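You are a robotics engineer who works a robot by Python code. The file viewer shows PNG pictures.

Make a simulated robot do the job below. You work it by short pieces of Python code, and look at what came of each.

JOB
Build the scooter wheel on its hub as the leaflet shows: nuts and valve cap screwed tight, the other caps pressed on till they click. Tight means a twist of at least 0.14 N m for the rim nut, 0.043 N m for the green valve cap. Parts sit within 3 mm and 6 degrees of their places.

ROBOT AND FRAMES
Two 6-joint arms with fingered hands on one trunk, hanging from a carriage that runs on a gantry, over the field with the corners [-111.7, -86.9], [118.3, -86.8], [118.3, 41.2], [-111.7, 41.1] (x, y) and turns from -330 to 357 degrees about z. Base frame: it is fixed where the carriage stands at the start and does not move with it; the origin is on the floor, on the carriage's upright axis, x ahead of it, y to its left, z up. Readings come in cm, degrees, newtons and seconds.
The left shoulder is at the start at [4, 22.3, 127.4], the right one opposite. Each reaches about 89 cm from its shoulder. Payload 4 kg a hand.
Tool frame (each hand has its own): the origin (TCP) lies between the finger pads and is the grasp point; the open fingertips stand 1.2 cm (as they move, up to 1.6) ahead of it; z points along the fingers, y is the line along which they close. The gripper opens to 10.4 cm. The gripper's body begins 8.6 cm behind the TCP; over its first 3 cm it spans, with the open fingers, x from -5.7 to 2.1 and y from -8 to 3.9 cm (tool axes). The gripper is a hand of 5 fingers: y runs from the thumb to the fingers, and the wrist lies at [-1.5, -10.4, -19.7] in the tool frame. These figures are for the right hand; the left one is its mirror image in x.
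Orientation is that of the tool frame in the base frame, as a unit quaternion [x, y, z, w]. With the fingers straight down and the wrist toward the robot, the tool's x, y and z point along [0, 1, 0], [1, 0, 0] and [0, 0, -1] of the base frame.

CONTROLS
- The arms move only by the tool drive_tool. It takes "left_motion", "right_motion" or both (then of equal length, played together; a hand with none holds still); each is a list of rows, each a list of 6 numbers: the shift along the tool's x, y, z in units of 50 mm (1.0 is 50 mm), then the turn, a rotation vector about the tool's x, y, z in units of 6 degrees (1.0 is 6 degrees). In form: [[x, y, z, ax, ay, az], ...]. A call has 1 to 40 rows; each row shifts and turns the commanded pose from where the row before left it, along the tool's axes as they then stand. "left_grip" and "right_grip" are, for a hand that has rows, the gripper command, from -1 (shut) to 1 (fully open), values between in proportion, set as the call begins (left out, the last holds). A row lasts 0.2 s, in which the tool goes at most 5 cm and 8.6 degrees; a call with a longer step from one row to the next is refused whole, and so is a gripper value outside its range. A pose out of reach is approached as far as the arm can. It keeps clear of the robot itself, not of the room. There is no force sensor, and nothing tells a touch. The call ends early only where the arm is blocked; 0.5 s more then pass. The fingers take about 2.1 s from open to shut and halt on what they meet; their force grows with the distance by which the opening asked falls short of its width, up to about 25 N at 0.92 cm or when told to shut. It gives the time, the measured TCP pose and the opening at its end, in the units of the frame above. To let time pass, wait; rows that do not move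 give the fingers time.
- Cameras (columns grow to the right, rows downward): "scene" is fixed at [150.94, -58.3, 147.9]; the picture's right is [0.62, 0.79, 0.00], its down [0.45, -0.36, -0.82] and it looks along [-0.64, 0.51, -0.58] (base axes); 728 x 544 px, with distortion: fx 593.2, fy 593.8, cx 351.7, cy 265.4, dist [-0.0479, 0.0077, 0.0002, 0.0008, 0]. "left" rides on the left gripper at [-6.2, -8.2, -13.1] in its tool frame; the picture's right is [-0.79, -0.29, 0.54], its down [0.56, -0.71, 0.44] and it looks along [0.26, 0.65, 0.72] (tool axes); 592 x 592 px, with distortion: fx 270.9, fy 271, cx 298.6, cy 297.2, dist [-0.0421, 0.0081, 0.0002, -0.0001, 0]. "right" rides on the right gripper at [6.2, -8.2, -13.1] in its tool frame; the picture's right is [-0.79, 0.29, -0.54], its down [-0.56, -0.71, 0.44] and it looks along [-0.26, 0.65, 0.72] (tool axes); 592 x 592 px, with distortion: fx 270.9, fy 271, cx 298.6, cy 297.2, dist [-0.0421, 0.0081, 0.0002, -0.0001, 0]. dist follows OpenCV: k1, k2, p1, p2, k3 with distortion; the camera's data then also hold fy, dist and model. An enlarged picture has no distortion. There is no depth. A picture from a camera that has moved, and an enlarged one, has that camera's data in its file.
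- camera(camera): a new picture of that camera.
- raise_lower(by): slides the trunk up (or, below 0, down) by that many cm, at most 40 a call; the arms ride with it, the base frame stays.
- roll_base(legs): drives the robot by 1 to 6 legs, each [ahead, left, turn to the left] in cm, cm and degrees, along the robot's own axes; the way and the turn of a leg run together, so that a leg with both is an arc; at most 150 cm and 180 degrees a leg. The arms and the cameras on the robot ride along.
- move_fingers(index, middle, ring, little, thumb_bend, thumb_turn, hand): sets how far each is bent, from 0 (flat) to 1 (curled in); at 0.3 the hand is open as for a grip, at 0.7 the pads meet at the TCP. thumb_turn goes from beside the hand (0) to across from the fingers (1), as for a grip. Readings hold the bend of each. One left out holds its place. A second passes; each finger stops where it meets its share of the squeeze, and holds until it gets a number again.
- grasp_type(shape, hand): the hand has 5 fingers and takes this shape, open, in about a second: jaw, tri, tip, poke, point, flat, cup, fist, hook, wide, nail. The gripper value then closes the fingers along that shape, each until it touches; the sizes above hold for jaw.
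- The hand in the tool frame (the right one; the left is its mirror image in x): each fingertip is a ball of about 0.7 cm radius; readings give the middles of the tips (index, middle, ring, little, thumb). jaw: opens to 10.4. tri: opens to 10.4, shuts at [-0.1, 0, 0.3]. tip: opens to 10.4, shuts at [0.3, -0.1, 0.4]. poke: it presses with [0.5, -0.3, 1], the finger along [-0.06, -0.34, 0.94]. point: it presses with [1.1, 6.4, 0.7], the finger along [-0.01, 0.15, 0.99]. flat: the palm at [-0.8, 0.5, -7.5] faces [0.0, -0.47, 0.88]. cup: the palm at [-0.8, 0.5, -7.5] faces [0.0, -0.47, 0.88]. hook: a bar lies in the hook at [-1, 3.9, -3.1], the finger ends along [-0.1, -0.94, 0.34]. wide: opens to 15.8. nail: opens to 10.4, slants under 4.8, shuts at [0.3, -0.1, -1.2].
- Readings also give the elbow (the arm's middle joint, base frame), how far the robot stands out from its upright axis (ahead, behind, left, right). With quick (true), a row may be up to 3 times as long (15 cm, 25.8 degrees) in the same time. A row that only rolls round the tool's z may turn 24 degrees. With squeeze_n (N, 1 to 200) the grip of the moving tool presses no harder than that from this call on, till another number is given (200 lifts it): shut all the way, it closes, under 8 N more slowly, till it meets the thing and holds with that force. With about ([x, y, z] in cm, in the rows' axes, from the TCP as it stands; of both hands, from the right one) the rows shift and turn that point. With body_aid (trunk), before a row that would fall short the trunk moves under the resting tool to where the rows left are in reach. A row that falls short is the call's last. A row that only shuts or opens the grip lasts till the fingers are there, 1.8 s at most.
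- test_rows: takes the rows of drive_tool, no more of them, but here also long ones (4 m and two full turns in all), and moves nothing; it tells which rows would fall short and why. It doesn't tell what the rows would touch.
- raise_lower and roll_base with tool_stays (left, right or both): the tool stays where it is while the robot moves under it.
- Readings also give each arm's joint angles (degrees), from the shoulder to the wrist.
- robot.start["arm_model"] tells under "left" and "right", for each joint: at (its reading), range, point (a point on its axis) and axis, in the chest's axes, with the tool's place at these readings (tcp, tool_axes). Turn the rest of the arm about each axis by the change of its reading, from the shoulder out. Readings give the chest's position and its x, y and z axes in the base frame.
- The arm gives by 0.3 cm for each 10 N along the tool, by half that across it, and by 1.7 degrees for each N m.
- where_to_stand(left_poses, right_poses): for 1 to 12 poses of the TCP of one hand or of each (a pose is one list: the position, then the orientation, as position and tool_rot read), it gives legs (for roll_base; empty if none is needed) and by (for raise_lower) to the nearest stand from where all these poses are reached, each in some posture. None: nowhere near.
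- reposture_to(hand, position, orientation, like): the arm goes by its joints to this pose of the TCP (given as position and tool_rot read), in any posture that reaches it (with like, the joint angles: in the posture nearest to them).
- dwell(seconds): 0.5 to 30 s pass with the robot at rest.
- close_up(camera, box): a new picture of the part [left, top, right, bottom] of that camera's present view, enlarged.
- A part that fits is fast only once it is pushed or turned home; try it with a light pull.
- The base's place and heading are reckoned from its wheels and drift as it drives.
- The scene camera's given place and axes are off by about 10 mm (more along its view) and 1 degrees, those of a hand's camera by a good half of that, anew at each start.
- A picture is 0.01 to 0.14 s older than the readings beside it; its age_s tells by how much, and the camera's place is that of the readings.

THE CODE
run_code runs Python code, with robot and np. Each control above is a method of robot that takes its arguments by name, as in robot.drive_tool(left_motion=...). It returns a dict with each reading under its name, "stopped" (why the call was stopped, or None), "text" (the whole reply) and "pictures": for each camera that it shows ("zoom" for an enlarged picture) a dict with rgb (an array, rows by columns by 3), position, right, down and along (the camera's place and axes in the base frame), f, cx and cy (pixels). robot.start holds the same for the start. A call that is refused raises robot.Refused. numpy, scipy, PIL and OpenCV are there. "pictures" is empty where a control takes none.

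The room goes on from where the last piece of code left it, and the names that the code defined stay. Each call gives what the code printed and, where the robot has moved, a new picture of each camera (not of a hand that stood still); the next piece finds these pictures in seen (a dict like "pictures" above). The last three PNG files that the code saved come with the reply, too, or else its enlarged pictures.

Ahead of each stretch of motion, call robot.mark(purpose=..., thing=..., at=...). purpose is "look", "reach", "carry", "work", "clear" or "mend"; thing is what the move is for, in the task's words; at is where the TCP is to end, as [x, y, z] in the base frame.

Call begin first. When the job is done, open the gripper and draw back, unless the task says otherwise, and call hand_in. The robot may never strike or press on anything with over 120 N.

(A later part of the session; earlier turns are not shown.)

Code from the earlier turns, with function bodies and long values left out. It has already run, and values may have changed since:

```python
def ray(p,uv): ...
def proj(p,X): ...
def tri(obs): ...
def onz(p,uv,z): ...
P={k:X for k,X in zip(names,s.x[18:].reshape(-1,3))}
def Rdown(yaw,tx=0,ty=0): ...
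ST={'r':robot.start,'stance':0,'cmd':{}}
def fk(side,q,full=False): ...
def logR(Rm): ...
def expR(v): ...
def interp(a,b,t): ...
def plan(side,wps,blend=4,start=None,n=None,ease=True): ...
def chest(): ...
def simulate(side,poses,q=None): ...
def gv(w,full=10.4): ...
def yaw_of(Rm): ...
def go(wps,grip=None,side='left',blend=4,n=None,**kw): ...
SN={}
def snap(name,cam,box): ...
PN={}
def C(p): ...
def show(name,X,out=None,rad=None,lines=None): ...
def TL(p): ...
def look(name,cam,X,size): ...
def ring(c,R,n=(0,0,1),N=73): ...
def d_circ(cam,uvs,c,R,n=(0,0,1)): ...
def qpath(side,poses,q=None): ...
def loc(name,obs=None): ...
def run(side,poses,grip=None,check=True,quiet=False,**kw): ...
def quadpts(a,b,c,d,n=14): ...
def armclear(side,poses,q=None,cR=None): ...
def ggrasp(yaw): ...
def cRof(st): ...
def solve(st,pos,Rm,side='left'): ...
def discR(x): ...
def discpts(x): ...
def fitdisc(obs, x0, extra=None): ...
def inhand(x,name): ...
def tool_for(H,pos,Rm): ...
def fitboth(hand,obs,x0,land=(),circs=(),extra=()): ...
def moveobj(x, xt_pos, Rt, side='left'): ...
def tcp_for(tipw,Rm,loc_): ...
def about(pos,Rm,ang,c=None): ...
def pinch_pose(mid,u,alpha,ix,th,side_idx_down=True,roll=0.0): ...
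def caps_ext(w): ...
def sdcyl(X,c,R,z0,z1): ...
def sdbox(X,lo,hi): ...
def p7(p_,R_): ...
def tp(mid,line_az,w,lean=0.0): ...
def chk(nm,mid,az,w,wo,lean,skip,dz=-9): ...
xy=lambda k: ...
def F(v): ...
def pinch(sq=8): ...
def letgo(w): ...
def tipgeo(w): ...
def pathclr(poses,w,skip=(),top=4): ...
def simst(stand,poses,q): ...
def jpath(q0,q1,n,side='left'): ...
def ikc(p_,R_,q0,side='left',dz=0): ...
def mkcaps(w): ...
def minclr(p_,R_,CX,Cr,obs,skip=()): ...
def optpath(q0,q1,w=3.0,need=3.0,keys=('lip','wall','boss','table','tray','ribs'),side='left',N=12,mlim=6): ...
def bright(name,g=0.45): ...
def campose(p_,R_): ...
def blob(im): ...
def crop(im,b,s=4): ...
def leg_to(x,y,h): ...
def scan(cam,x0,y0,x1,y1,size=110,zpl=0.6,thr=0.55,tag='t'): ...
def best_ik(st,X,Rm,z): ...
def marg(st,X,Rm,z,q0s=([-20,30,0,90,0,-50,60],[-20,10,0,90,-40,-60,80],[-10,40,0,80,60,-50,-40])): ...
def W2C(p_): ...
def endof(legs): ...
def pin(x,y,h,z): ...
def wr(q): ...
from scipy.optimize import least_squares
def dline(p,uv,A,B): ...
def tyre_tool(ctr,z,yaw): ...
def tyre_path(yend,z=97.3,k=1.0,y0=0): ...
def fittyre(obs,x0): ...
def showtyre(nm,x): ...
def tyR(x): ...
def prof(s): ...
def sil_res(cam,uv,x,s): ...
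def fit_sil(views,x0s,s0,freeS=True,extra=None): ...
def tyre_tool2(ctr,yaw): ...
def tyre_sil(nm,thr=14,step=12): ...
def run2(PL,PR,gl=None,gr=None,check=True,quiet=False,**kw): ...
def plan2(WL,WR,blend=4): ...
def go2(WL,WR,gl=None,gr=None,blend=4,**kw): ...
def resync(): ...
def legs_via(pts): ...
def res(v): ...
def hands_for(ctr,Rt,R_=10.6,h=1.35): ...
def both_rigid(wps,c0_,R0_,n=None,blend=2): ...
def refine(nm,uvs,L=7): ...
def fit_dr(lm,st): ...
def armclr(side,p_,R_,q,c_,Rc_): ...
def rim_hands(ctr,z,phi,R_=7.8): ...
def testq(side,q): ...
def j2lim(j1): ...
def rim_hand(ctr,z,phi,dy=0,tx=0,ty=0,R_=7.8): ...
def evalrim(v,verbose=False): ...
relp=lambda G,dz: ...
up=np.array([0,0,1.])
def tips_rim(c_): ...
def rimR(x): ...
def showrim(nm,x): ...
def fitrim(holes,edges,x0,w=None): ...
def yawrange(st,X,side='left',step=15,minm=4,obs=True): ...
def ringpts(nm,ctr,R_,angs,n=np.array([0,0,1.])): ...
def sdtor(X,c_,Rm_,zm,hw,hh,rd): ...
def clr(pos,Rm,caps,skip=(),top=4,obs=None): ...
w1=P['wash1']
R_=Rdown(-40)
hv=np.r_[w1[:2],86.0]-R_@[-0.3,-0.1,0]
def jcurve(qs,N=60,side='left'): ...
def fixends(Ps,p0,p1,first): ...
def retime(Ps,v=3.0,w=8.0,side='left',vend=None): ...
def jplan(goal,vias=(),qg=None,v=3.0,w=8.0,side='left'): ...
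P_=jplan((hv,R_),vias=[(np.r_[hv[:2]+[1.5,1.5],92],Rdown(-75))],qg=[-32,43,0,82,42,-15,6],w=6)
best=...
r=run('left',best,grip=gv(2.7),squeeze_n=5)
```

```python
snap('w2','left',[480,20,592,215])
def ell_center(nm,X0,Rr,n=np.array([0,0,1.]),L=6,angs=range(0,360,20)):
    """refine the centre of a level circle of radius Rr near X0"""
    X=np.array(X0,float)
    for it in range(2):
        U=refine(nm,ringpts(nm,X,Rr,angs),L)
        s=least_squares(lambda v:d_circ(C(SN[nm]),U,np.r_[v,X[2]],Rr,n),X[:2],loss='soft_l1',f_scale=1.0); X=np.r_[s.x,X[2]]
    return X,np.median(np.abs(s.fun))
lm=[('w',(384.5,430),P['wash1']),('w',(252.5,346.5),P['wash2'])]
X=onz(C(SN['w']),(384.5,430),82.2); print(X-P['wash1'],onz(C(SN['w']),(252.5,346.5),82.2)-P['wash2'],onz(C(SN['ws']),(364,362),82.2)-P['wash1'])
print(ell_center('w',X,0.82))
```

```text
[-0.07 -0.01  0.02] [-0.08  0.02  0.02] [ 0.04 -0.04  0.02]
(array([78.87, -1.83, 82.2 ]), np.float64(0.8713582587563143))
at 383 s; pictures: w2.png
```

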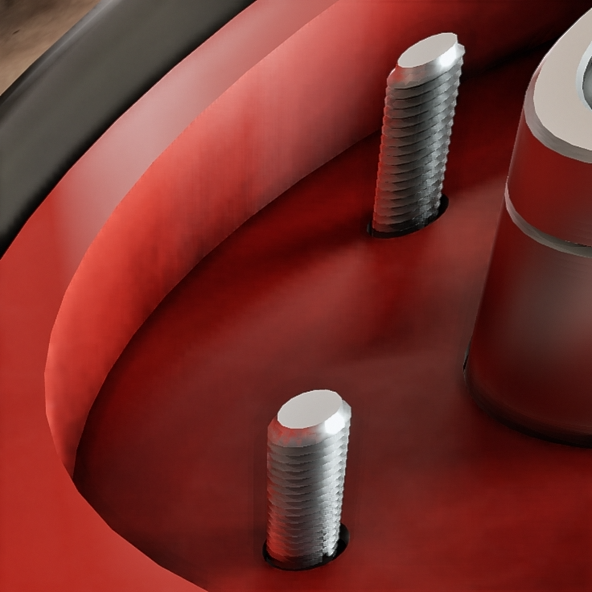

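```python
lm+=[('w2',(310,409),P['stud_c']),('w2',(427,50),P['stud_d'])]
fit_dr(lm,10); print(TL('w')[0]-ST['cmd']['left'][0])
R_=Rdown(-40); NM=np.array([-0.37,-0.1,0])
g=W2C(np.r_[w1[:2],81.9]-R_@NM)
print(clr(g,R_,[(n,p-[0,0,1.7*(n in('idx','th') and p[2]>-1.2)],r_) for n,p,r_ in caps_ext(2.7)],skip=('table',)))
r=go([(g+[0,0,1.5],R_,1.2),(g,R_,0.7)],blend=1); print(r['left_fingertips'])
snap('w','left',[250,270,360,400]); look('ws','scene',w1+[0,0,1],70)
```

```text
DR [ 0.    0.07 -0.07] PN {'left': [0.0, 0.0, 0.05, 0.07, -0.01, -0.06]} res [-0.4, 0.4, -0.0, -0.2, -0.5, -0.8, 0.8, 0.6]
[ 0.09 -0.03  0.18]
[(1.37, 'tray', 'ring'), (1.37, 'tyre', 'idx'), (1.78, 'green', 'mid'), (3.9, 'nut1', 'ring')]
left t 384.7 pos [79.21 -1.44 81.84] yaw -40.1 dev [ 0.05  0.14 -0.06] rot dev [ 0.05 -0.1  -0.1 ] w 2.8 q [-25.  38.   0.  73.  56. -16. -14.] chest z 149.01
[[-0.79, 2.0, -1.31], [1.05, -0.36, -4.74], [2.58, -0.67, -5.6], [4.14, -1.07, -6.22], [-0.04, -2.2, -1.33]]
at 385 s; pictures: scene, left, w.png, ws.png
```

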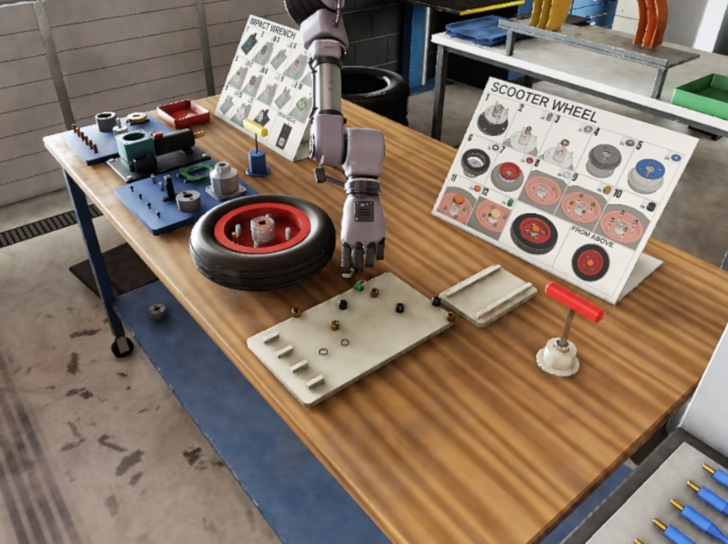

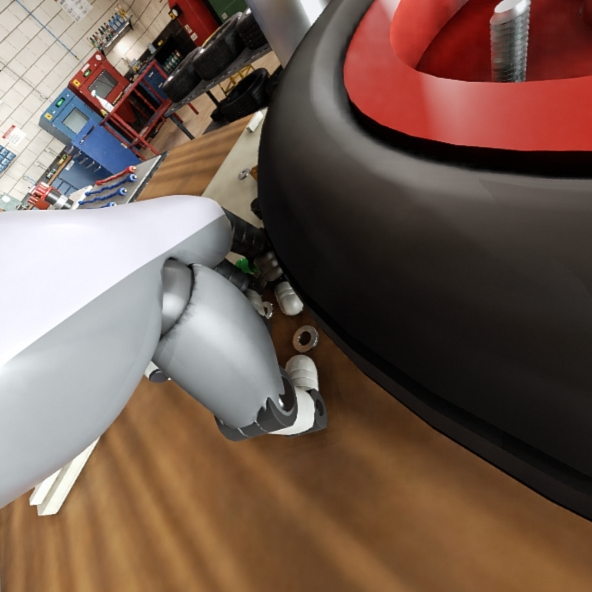

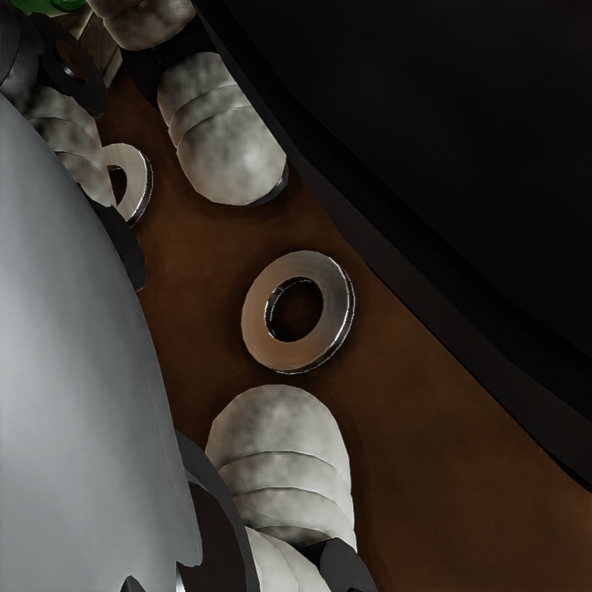

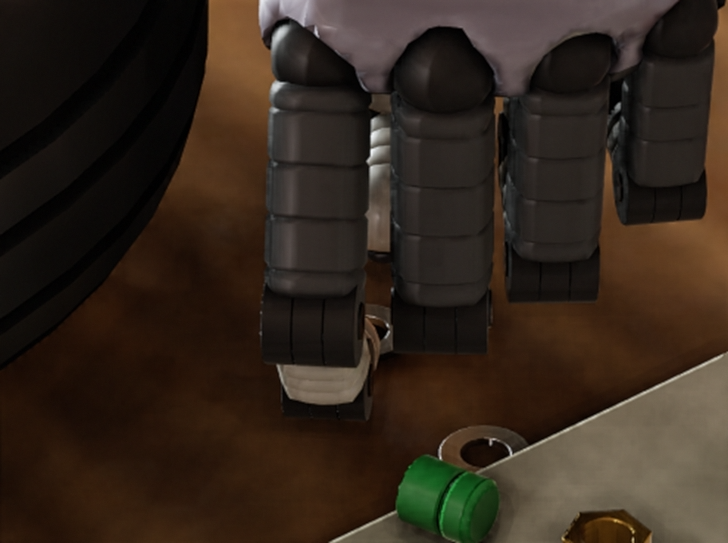

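```python
def intool(nm,uv,z):
    X=onz(C(SN[nm]),uv,z); p_,Rm=TL(nm); return Rm.T@(X-p_)
wt=intool('w',(295,311),82.2); print(wt)
show('w',[TL('w')[0]+TL('w')[1]@np.array(t) for t in np.array(ST['r']['left_fingertips'])[[0,4]]],rad=0.7,out='wo')
d=R_@np.r_[wt[:2]-NM[:2],0]; print(d)
c_=ST['cmd']['left']
r=go([(np.r_[(c_[0]+d)[:2],81.35],R_,0.25)]); print(r['left_fingertips'])
snap('w','left',[250,270,360,400]); print(intool('w',(295,311),82.2))
```

```text
[-0.44 -0.06 -0.35]
[-0.02 -0.08  0.  ]
left t 385.7 pos [79.07 -1.62 81.53] yaw -40.2 dev [-0.07  0.03  0.18] rot dev [ 0.   0.  -0.2] w 2.81 q [-24.  38.   0.  72.  57. -16. -16.] chest z 149.01
[[-0.79, 2.0, -1.31], [1.05, -0.36, -4.74], [2.58, -0.67, -5.6], [4.14, -1.07, -6.22], [-0.04, -2.2, -1.33]]
[-0.58 -0.3  -0.71]
at 386 s; pictures: scene, left, wo.png, w.png
```

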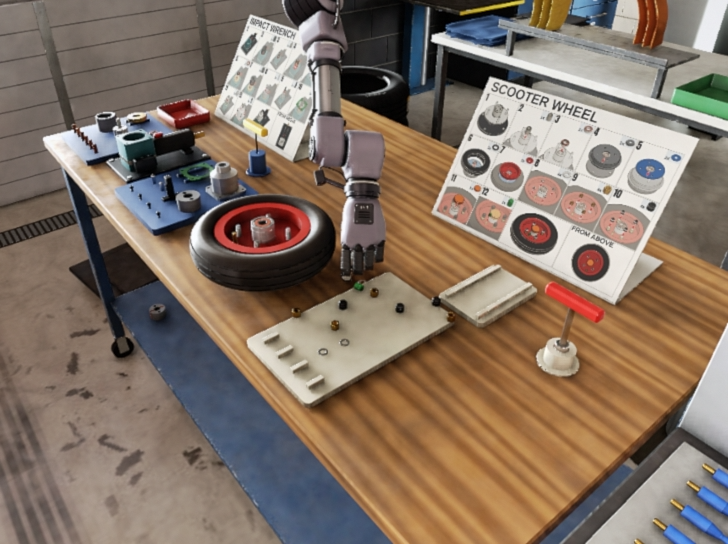

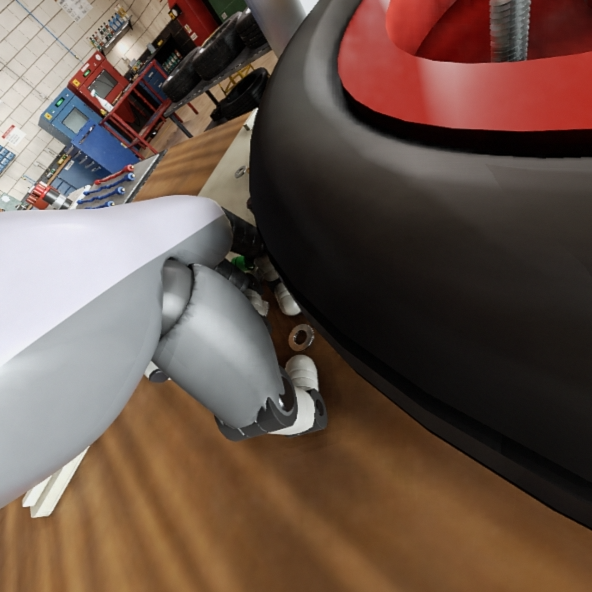

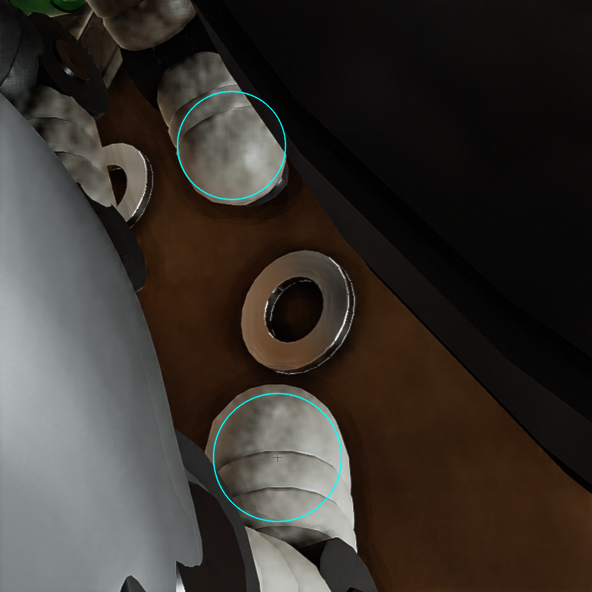

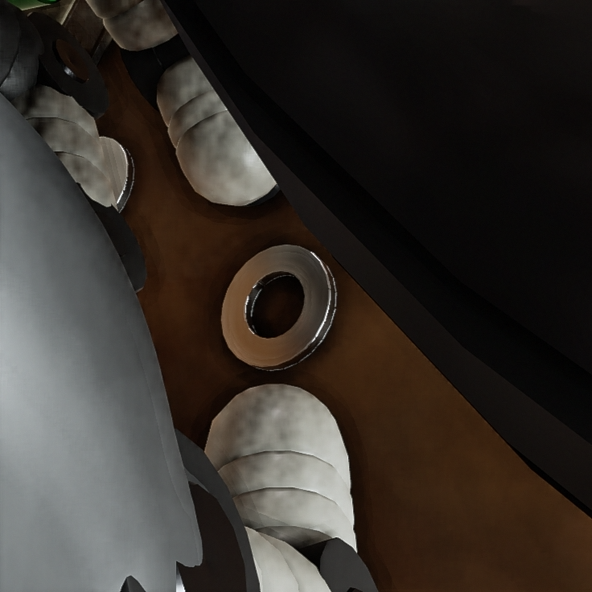

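```python
print(intool('w',(276,305),82.2))
pinch(5); print(ST['r']['left_fingertips'],ST['r']['left_bend'])
snap('w','left',[250,280,350,390]); look('ws','scene',w1+[0,0,1],70)
```

```text
[-0.37 -0.08 -0.71]
left t 386.4 pos [79.06 -1.59 81.51] yaw -40.1 dev [-0.08  0.06  0.16] rot dev [-0.06 -0.15 -0.1 ] w 1.95 q [-24.  38.   0.  72.  57. -16. -16.] chest z 149.01
tips [-0.69, 1.33, -1.26] [-0.14, -1.68, -1.29]
[[-0.69, 1.33, -1.26], [1.05, -0.36, -4.74], [2.58, -0.67, -5.6], [4.14, -1.07, -6.22], [-0.14, -1.68, -1.29]] [0.73, 0.93, 0.95, 0.96, 0.5, 1.0]
at 386 s; pictures: scene, left, w.png, ws.png
```

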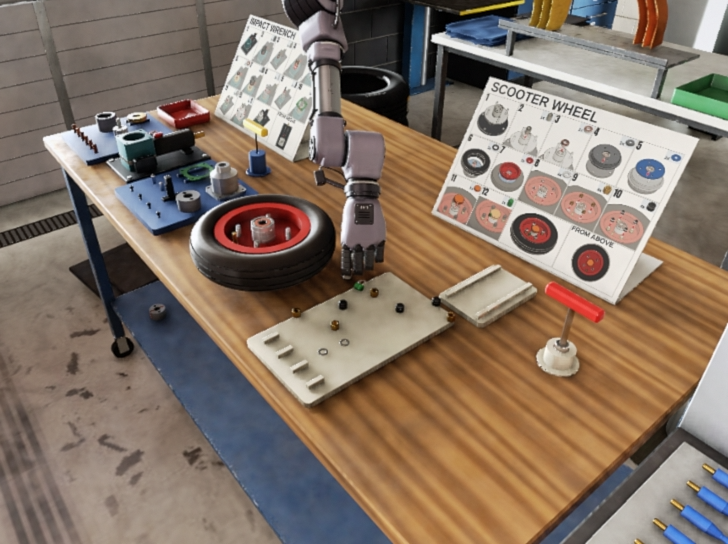

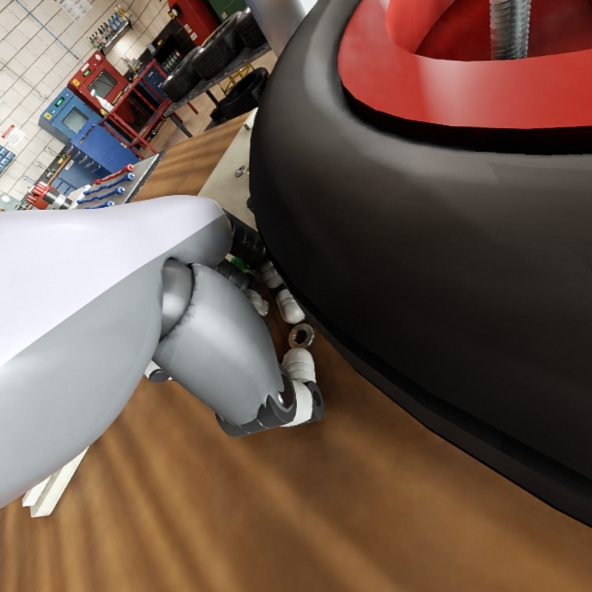

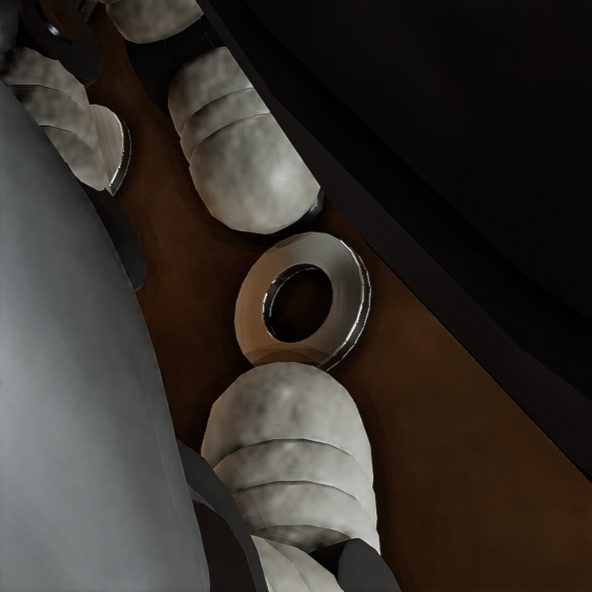

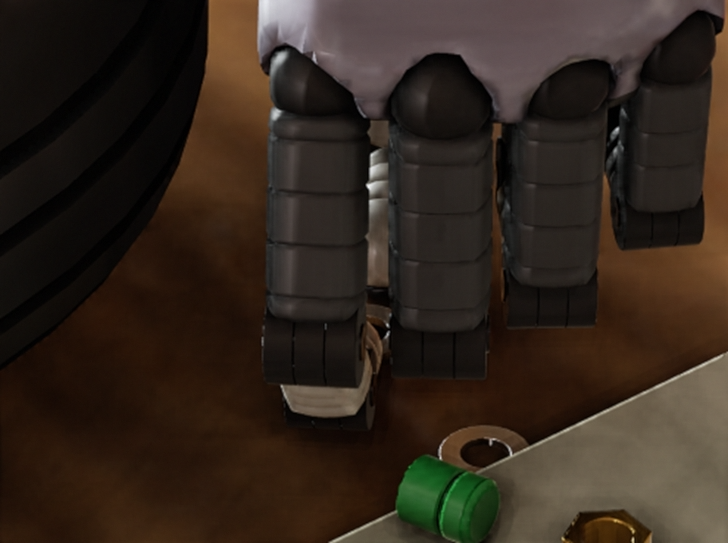

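```python
robot.mark(purpose='carry',thing='washer',at=[71.0,-10.0,90.0])
c_=ST['cmd']['left']
r=run('left',[(c_[0]+[0,0,0.8*k],c_[1]) for k in (1,2,3)]); print(r['left_fingertips'])
snap('w','left',[250,280,350,390]); look('ws','scene',w1+[0,0,2],70); look('wr','right',w1+[0,0,2.3],100)
```

```text
left t 387.5 pos [79.09 -1.63 83.7 ] yaw -40.0 dev [-0.05  0.02 -0.05] rot dev [ 0.15 -0.06 -0.05] w 0.83 q [-28.  40.   0.  77.  48. -15.  -4.] chest z 149.0
[[-0.71, 0.91, -1.26], [1.04, -0.3, -5.15], [2.66, -0.69, -5.99], [4.18, -1.05, -6.6], [0.06, -1.47, -1.3]]
at 387 s; pictures: scene, left, w.png, ws.png, wr.png
```

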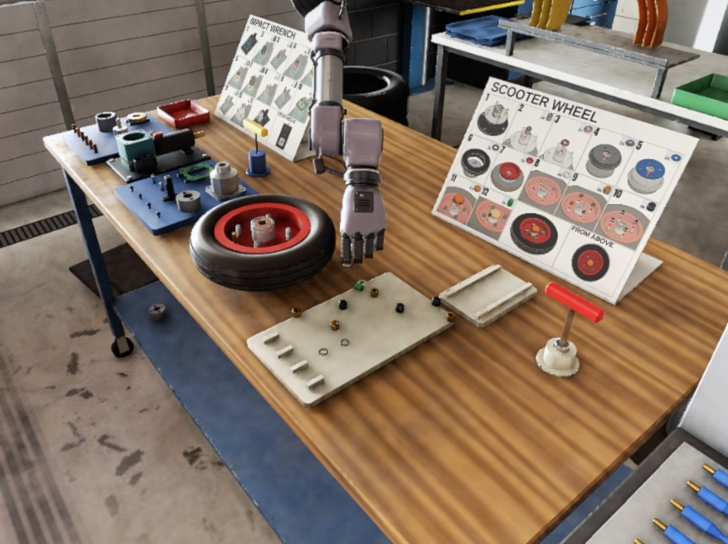

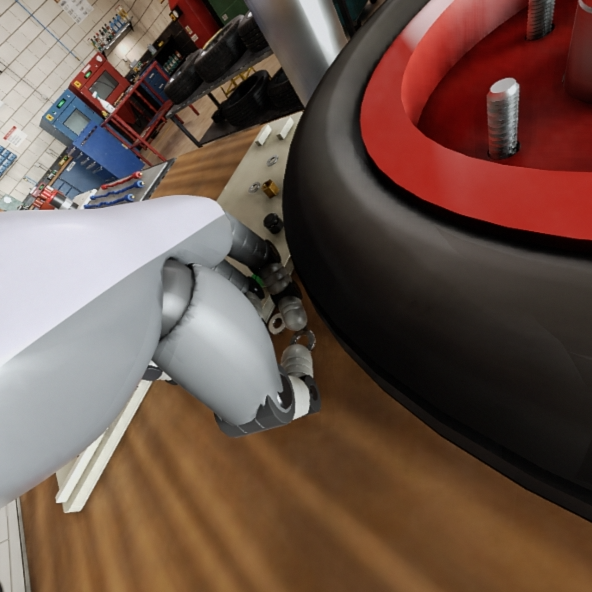

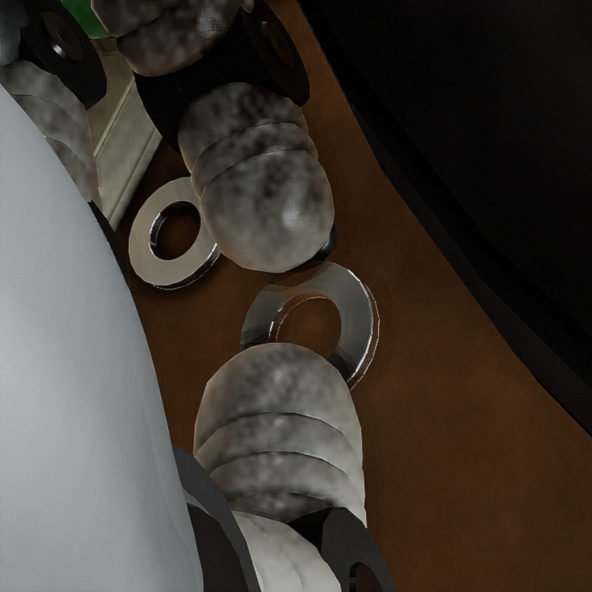

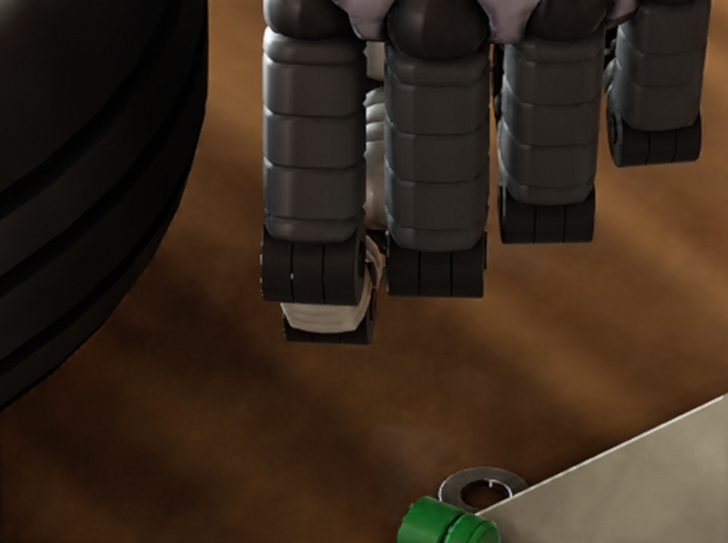

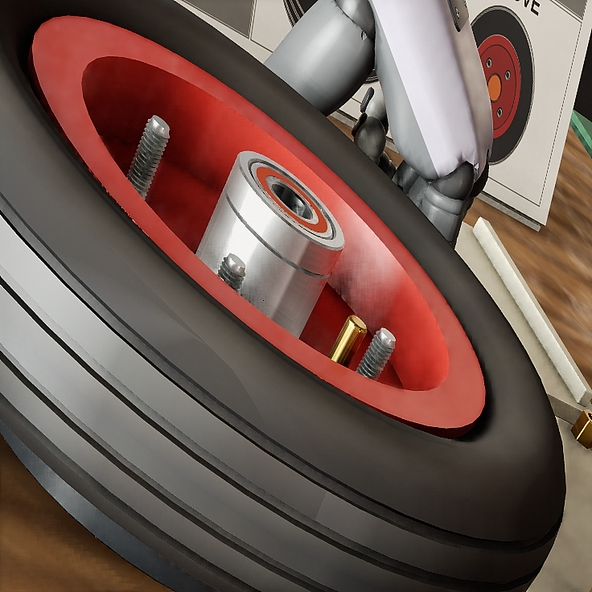

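```python
WZ=-0.66
X,e=ell_center('w',TL('w')[0]+TL('w')[1]@[-0.4,-0.25,WZ],0.82,angs=range(-160,30,12),L=10); p_,Rm=TL('w'); wl=Rm.T@(X-p_); print(wl,e)
R_=Rdown(-42); hv=W2C(np.r_[P['stud_c'][:2],92.0]-R_@wl); c_=ST['cmd']['left']
P_=plan('left',[(np.r_[c_[0][:2],92.3],c_[1],2.0),(hv+[0,0,0.6],R_,2.0),(hv,R_,1.0)],blend=2.5); print(len(P_),simulate('left',P_),pathclr(P_,1.2),[q.round()[4:].tolist() for q,ok in qpath('left',P_)])
```

```text
[-0.31 -0.34 -0.66] 0.7929310795859966
11 {'ok': True, 'margin': np.float64(21.7), 'jump': np.float64(11.3), 'elbow_z': 125, 'q': array([-40.,  37.,   0., 104.,  10., -27.,  33.])} [(-0.15, 'tyre', 'idx'), (0.14, 'studc', 'th'), (0.19, 'rlip', 'th'), (1.62, 'table', 'idx')] [[46.0, -15.0, 0.0], [40.0, -15.0, 10.0], [33.0, -14.0, 19.0], [26.0, -13.0, 31.0], [16.0, -13.0, 42.0], [13.0, -16.0, 43.0], [12.0, -19.0, 42.0], [11.0, -22.0, 40.0], [10.0, -25.0, 37.0], [9.0, -28.0, 34.0], [10.0, -27.0, 33.0]]
at 387 s; pictures: none, as the robot has not moved
```

```python
def nailcaps(w=1.2):
    h=w/2+0.65
    idx=[((-0.7,h-0.25,-1.27),0.72),((-0.85,h+1.7,-1.6),0.9),((-1.05,h+2.7,-3.9),1.05),((-1.2,3,-7.9),1.1)]
    th=[((0,-h-0.2,-1.3),0.75),((0,-h-2.2,-1.9),1.0),((0,-4.3,-5),1.3),((0,-4.5,-8.9),1.4)]
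    out=[c_ for c_ in caps_ext(w) if c_[0] not in ('idx','th')]
    for nm,f in (('idx',idx),('th',th)):
        for (a,ra),(b,rb) in zip(f,f[1:]):
            for t in np.linspace(0,1,7): out.append((nm,np.array(a)*(1-t)+np.array(b)*t,ra*(1-t)+rb*t))
    return out
def pathclr2(poses,caps,skip=(),top=4):
    best={}
    for p_,R_ in poses:
        for d,k,c_ in clr(p_,R_,caps,skip,top=50):
            if k not in best or d<best[k][0]: best[k]=(d,k,c_)
    return sorted(best.values())[:top]
print(pathclr2(P_,nailcaps()))
r=run('left',P_); print(r['left_fingertips'])
Xw=np.r_[P['stud_c'][:2],92.0]
snap('w','left',[265,290,355,380]); look('ws','scene',Xw,70); look('wr','right',Xw+[0,0,1],60)
```

```text
[(1.45, 'studc', 'th'), (1.48, 'tyre', 'idx'), (1.82, 'rlip', 'th'), (1.93, 'boss', 'idx')]
left t 390.0 pos [71.27 -9.92 91.39] yaw -41.9 dev [-0.21  0.09  0.05] rot dev [0.   0.   0.05] w 0.81 q [-40.  37.   0. 104.  10. -27.  33.] chest z 149.01
[[-0.71, 0.91, -1.26], [1.01, -0.26, -5.58], [2.74, -0.45, -6.43], [4.24, -0.83, -6.9], [0.06, -1.47, -1.3]]
at 390 s; pictures: scene, left, w.png, ws.png, wr.png
```

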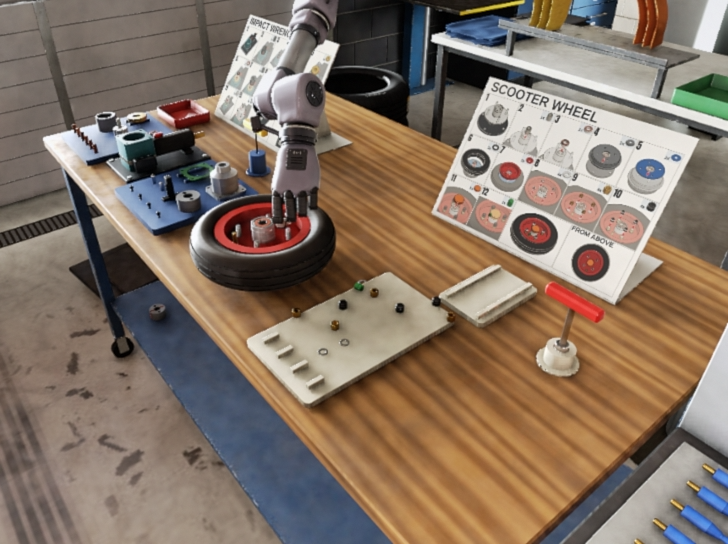

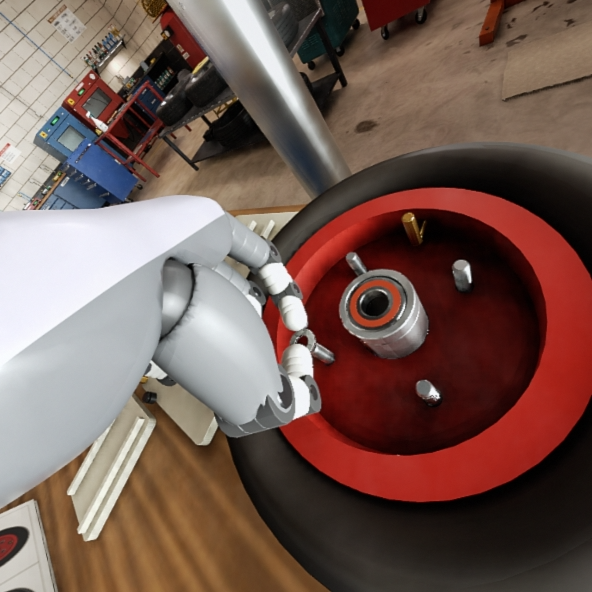

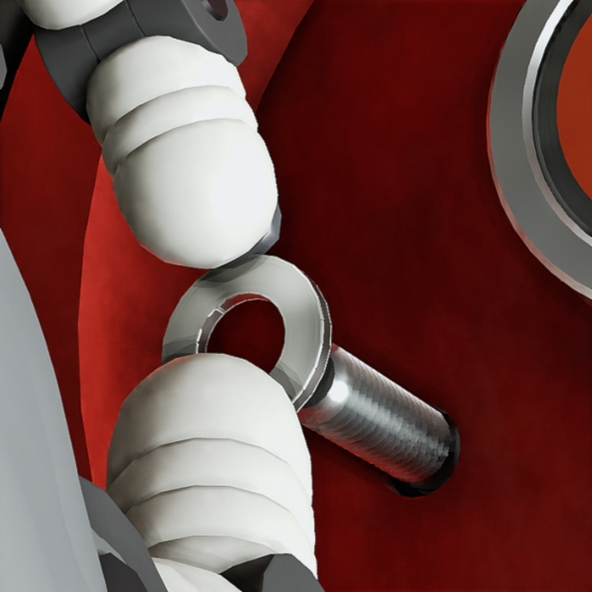

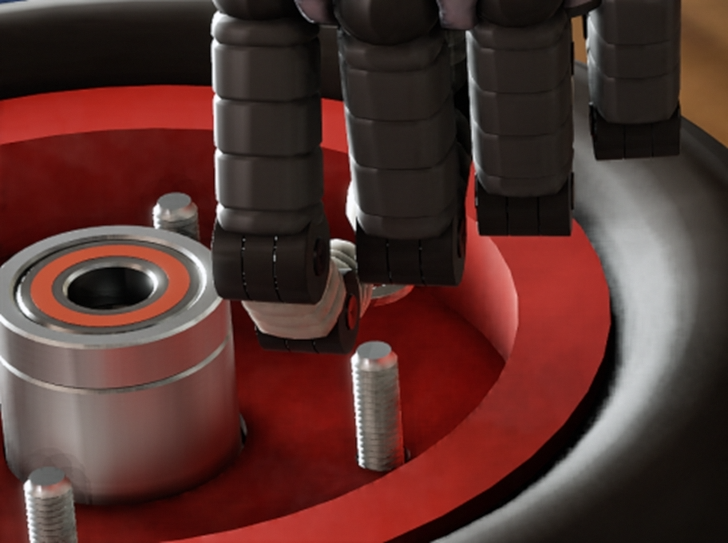

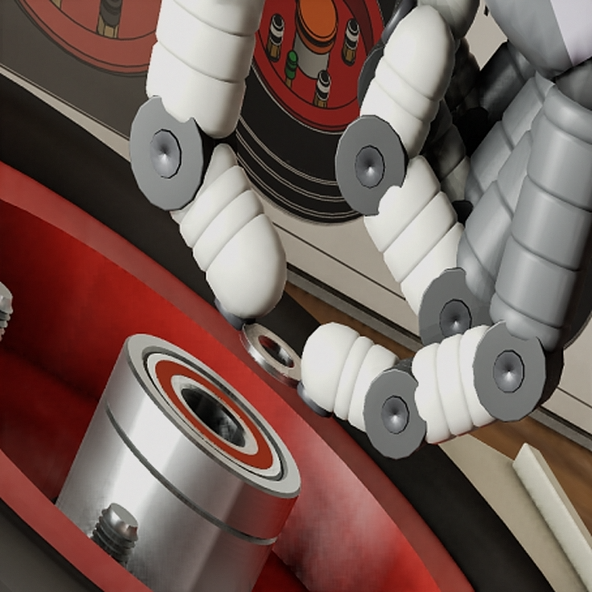

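```python
snap('wb','left',[330,235,490,415]); show('wb',[P[k] for k in ('stud_a','stud_b','stud_d','boss')],out='wbo')
look('wr2','right',np.r_[P['stud_c'][:2],92],100); show('wr2',[P[k] for k in ('stud_a','stud_b','stud_d','boss','valve')],out='wr2o')
look('wr3','right',np.r_[P['stud_c'][:2],92],30)
```

```text
at 390 s; pictures: wr2.png, wr2o.png, wr3.png
```

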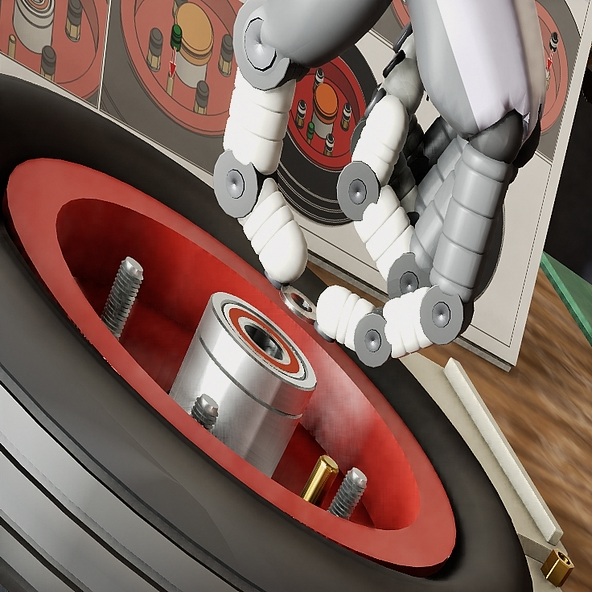

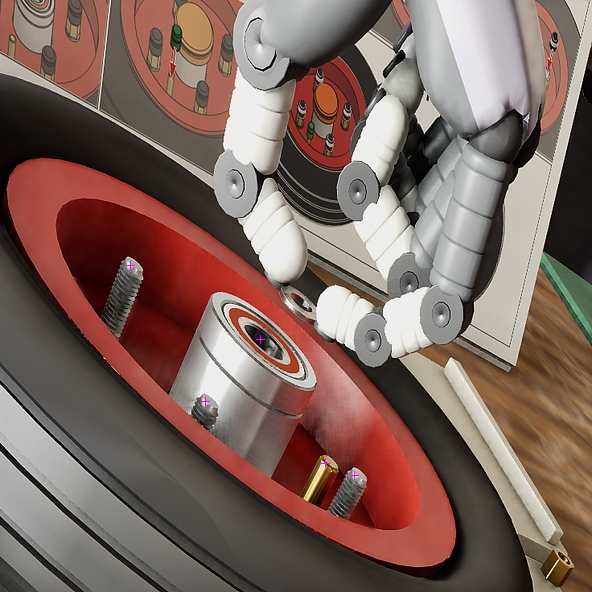

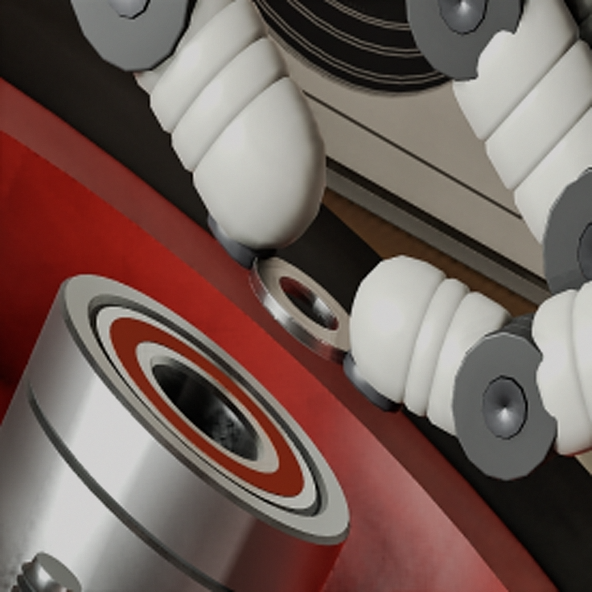

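View /workdir/runs/start0/wbo.png

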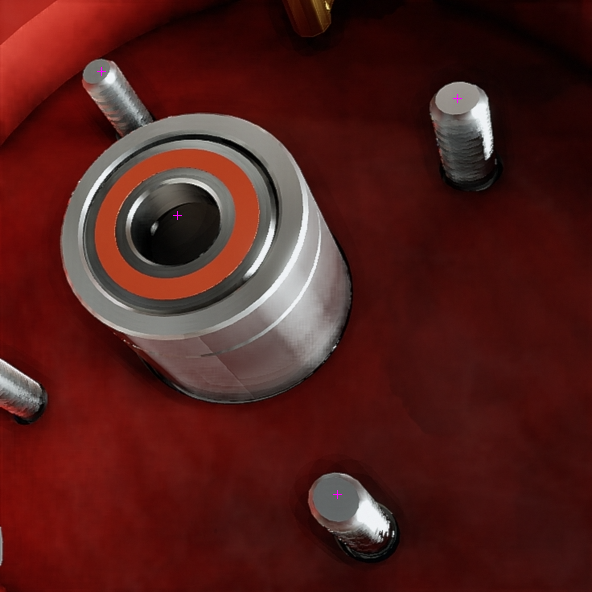

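```python
loc('wb',[(P['stud_d'],(97,72)),(P['stud_a'],(457,98.5)),(P['stud_b'],(336,497))])
loc('wr2',[(P['stud_b'],(132,262.5)),(P['stud_a'],(207,401)),(P['stud_d'],(357,474)),(P['valve'],(328,463))])
Xw,e=tri([(C(SN['w']),(243,338)),(C(SN['wr3']),(308,302))]); print(Xw,e,Xw-P['stud_c'])
def nrm(tx,ty): return expR(np.radians([tx,ty,0]))[:,2]
def fitring(obs,X0,t0=(0,0),tw=1/6.):
    def res(v):
        n=nrm(*v[3:]); return np.r_[np.concatenate([d_circ(C(SN[nm]),np.array(U,float),v[:3]+n*h,Rr,n) for nm,(Rr,h),U in obs]),v[3:]*tw]
    s=least_squares(res,np.r_[X0,t0],loss='soft_l1',f_scale=1.5); print('ring',s.x.round(2),s.fun.round(0)); return s.x
obs=[('w',(0.82,0),[(163,350),(178,305),(215,270),(262,255),(300,270),(322,305),(324,345),(310,385)]),('w',(0.43,0),[(197,345),(212,312),(245,293),(272,301),(285,330),(279,362)]),
     ('wr3',(0.43,0),[(279,280),(290,276),(318,292),(338,322),(326,329),(298,311)]),('wr3',(0.82,0),[(258,262),(275,256),(310,275),(272,297),(305,328),(335,345)])]
xw=fitring(obs,Xw); print(xw[:3]-P['stud_c']); p_,Rm=TL('w'); wl=Rm.T@(xw[:3]-p_); print(wl, p_-ST['cmd']['left'][0])
for n in ('w','wr3','ws'): show(n,[xw[:3],P['stud_c']],out=n+'o',lines=[ring(xw[:3],0.82,nrm(*xw[3:])),ring(xw[:3],0.43,nrm(*xw[3:])),ring(P['stud_c'],0.29,up)])
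# finger joints on the pinch plane
def onplane(c_,uv,p0,n):
    o,d=ray(c_,uv); return o+d*((p0-o)@n)/(d@n)
for k,uv,x in [('thIP',(167,152),-0.9),('iDIP',(393,411),-1.6),('iPIP',(509,370),-1.8),('mDIP',(370,165),0.3),('mPIP',(454,318),0.3),('thnail',(228,322),0),('inail',(312,402),-0.7)]:
    print(k,Rm.T@(onplane(C(SN['wr']),uv,p_+Rm@[x,0,0],Rm[:,0])-p_))
```

```text
loc [ 0.01 -0.06 -0.07  0.02  0.01 -0.01] res px [ 2.  -0.1 -1.  -0.1  0.   0. ]
loc [-0.01  0.03 -0.01 -0.06  0.02  0.04] res px [ 0.4  1.2  0.3 -0.8 -1.   0.4 -0.1 -0.9]
[70.91 -9.97 91.93] [0.03, 0.03] [-0.12  0.04  1.38]
ring [70.88 -9.92 91.94  0.8  -0.68] [-2. -1. -3. -2. -2. -1.  1.  2.  2.  2.  2.  1.  1.  2. -4. -1.  5.  7.  4.  1. -9. -3.  2. -0. -0. -1.  0. -0.]
[-0.15  0.09  1.38]
[-0.28 -0.31 -0.58] [-0.18  0.1   0.01]
thIP [-0.9  -3.55 -1.98]
iDIP [-1.6   2.44 -1.59]
iPIP [-1.8   4.06 -3.56]
mDIP [ 0.3  -0.16 -3.95]
mPIP [ 0.3   2.57 -3.08]
thnail [-0.   -1.32 -0.31]
inail [-0.7   0.89 -0.47]
at 390 s; pictures: wo.png, wr3o.png, wso.png
```

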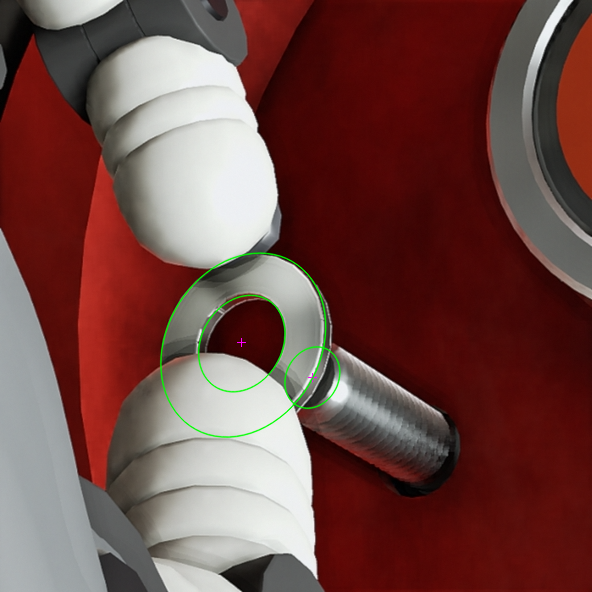

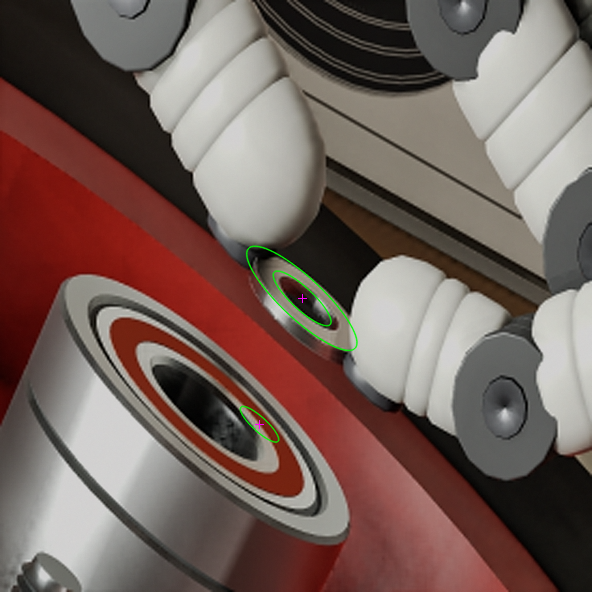

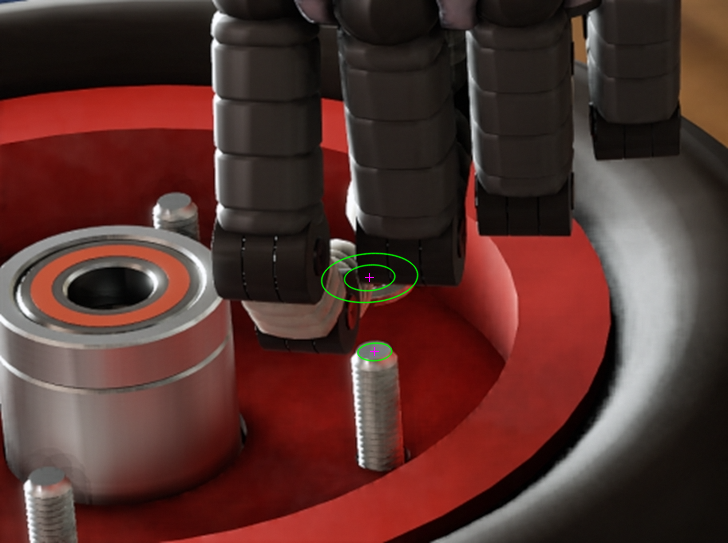

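```python
c_=ST['cmd']['left']
r=go([(c_[0]+[0.13,-0.06,-0.95],c_[1],0.35)])
def wlook(k,z):
    Xw=np.r_[P[k][:2],z]
    snap('w','left',[265,290,355,380]); look('ws','scene',Xw,50); snap('wb','left',[330,235,490,415])
def wpred():
    p_,Rm=TL('w'); return p_+Rm@wl
wlook('stud_c',91); xp=wpred(); print(xp-P['stud_c'])
show('wb',[P[k] for k in ('stud_a','stud_b','stud_d')],out='wbo')
for n in ('w','ws'): show(n,[xp,P['stud_c']],out=n+'o',lines=[ring(xp,0.8,up),ring(xp,0.43,up),ring(P['stud_c'],0.29,up),ring(P['stud_c']-[0,0,2.09],0.45,up)])
```

```text
left t 391.1 pos [71.61 -9.91 90.3 ] yaw -41.9 dev [ 0.    0.16 -0.09] rot dev [0.   0.   0.05] w 0.81 q [-39.  36.   0. 102.  11. -27.  30.] chest z 149.01
[0.12 0.12 0.36]
at 391 s; pictures: scene, left, wbo.png, wo.png, wso.png
```

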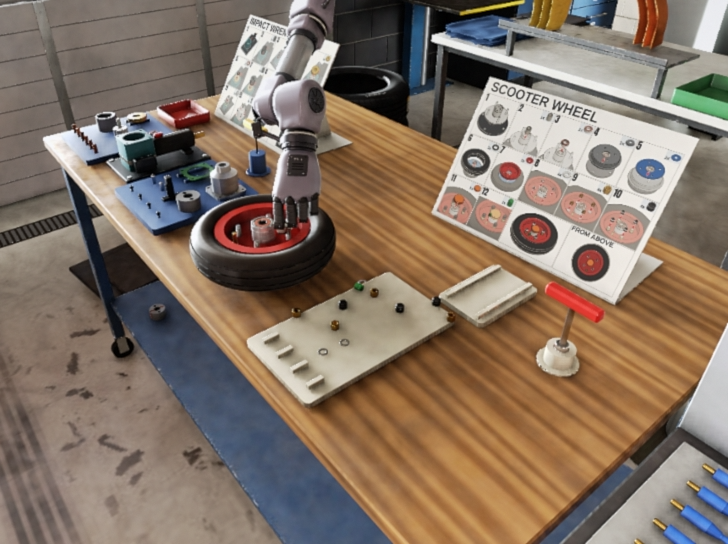

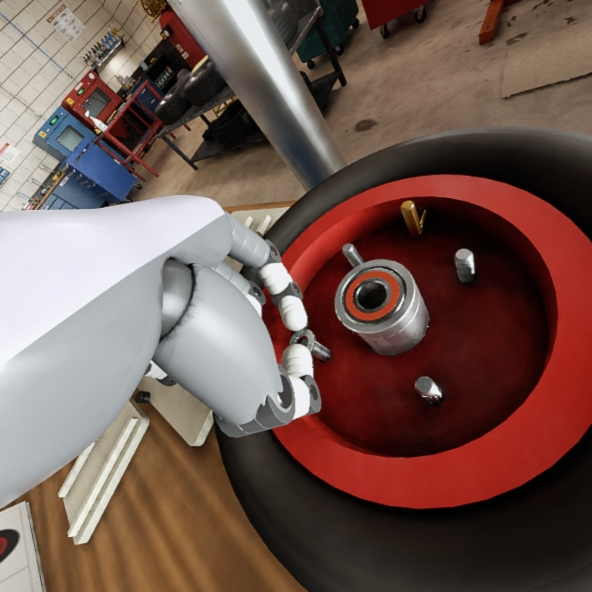

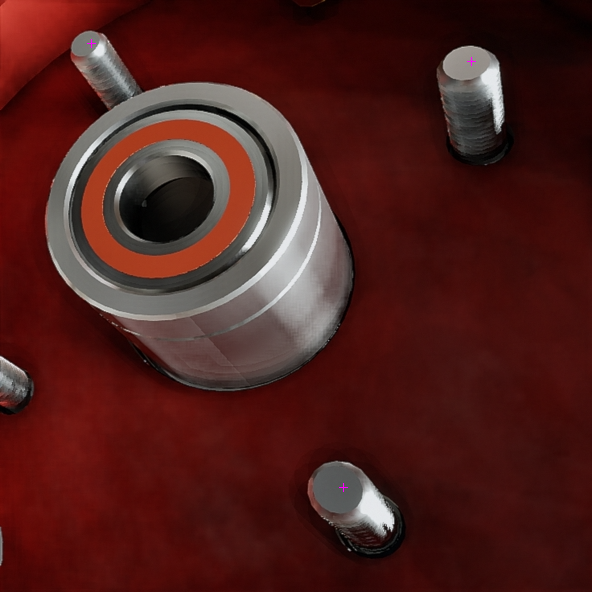

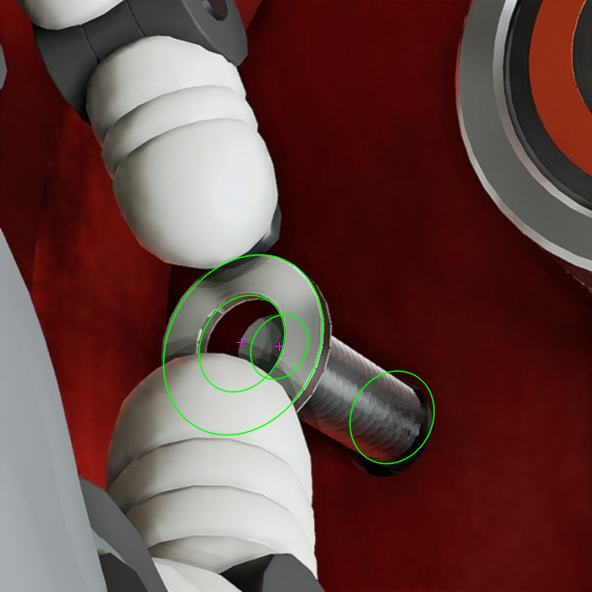

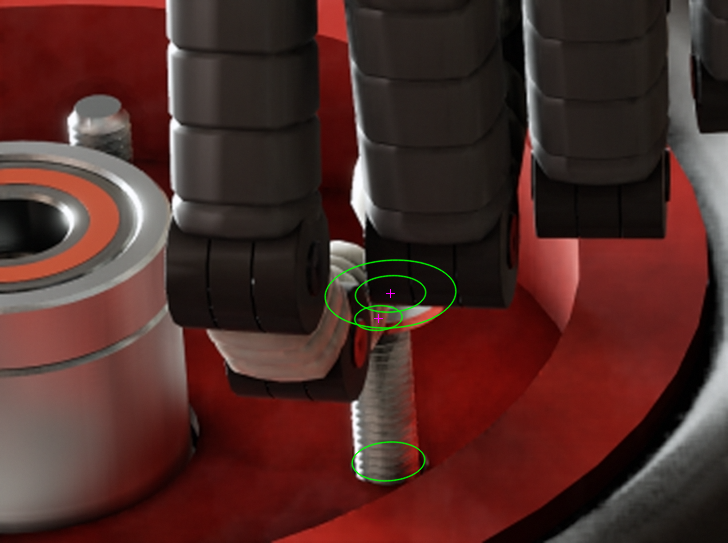

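```python
def locstuds(nm,keys,verbose=True,L=9):
    ob=[]
    PN.pop(SN[nm]['key'],None)
    for k in keys:
        X,e=ell_center(nm,P[k],0.28,L=L); uv=proj(C(SN[nm]),X)[0]; ob.append((P[k],uv))
        if verbose: print(k,(X-P[k]).round(2),round(e,1),uv.round(1))
    return loc(nm,ob)
locstuds('wb',['stud_a','stud_b','stud_d']); print(wpred()-P['stud_c'])
PN.pop(SN['wb']['key']); loc('wb',[(P['stud_d'],(88,44)),(P['stud_a'],(466,63)),(P['stud_b'],(338,488))]); print(wpred()-P['stud_c'])
print(onz(C(SN['w']),(270,349),90.56)-P['stud_c'])
```

```text
stud_a [0.05 0.02 0.  ] 1.3 [466.6  62. ]
stud_b [0.06 0.01 0.  ] 3.6 [337.6 485.9]
stud_d [0.13 0.01 0.  ] 0.9 [85.1 42.8]
loc [-0.06 -0.02 -0.03 -0.    0.02 -0.02] res px [-1.  -0.7  0.   0.7  2.2 -0.1]
[0.06 0.1  0.33]
loc [-0.05 -0.03  0.   -0.   -0.    0.  ] res px [-0.  -0.   0.1 -0.   0.1 -0. ]
[0.07 0.09 0.36]
[0.02 0.01 0.  ]
at 391 s; pictures: none, as the robot has not moved
```

```python
c_=ST['cmd']['left']
r=go([(c_[0]+[-0.06,-0.09,-0.15],c_[1],0.2),(c_[0]+[-0.06,-0.09,-0.72],c_[1],0.25)],blend=0.05); print(r['left_fingertips'])
wlook('stud_c',90.5); xp=wpred(); print(xp-P['stud_c'])
for n in ('w','ws'): show(n,[xp,P['stud_c']],out=n+'o',lines=[ring(xp,0.8,up),ring(P['stud_c'],0.29,up)])
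```

```text
left t 392.4 pos [ 71.58 -10.15  89.71] yaw -41.9 dev [0.03 0.01 0.04] rot dev [0.   0.   0.05] w 0.81 q [-38.  34.   0. 101.  12. -27.  28.] chest z 149.01
[[-0.71, 0.91, -1.26], [1.01, -0.26, -5.58], [2.74, -0.45, -6.43], [4.24, -0.83, -6.9], [0.06, -1.47, -1.3]]
[ 0.08 -0.09 -0.26]
at 392 s; pictures: scene, left, wb.png, wo.png, wso.png
```

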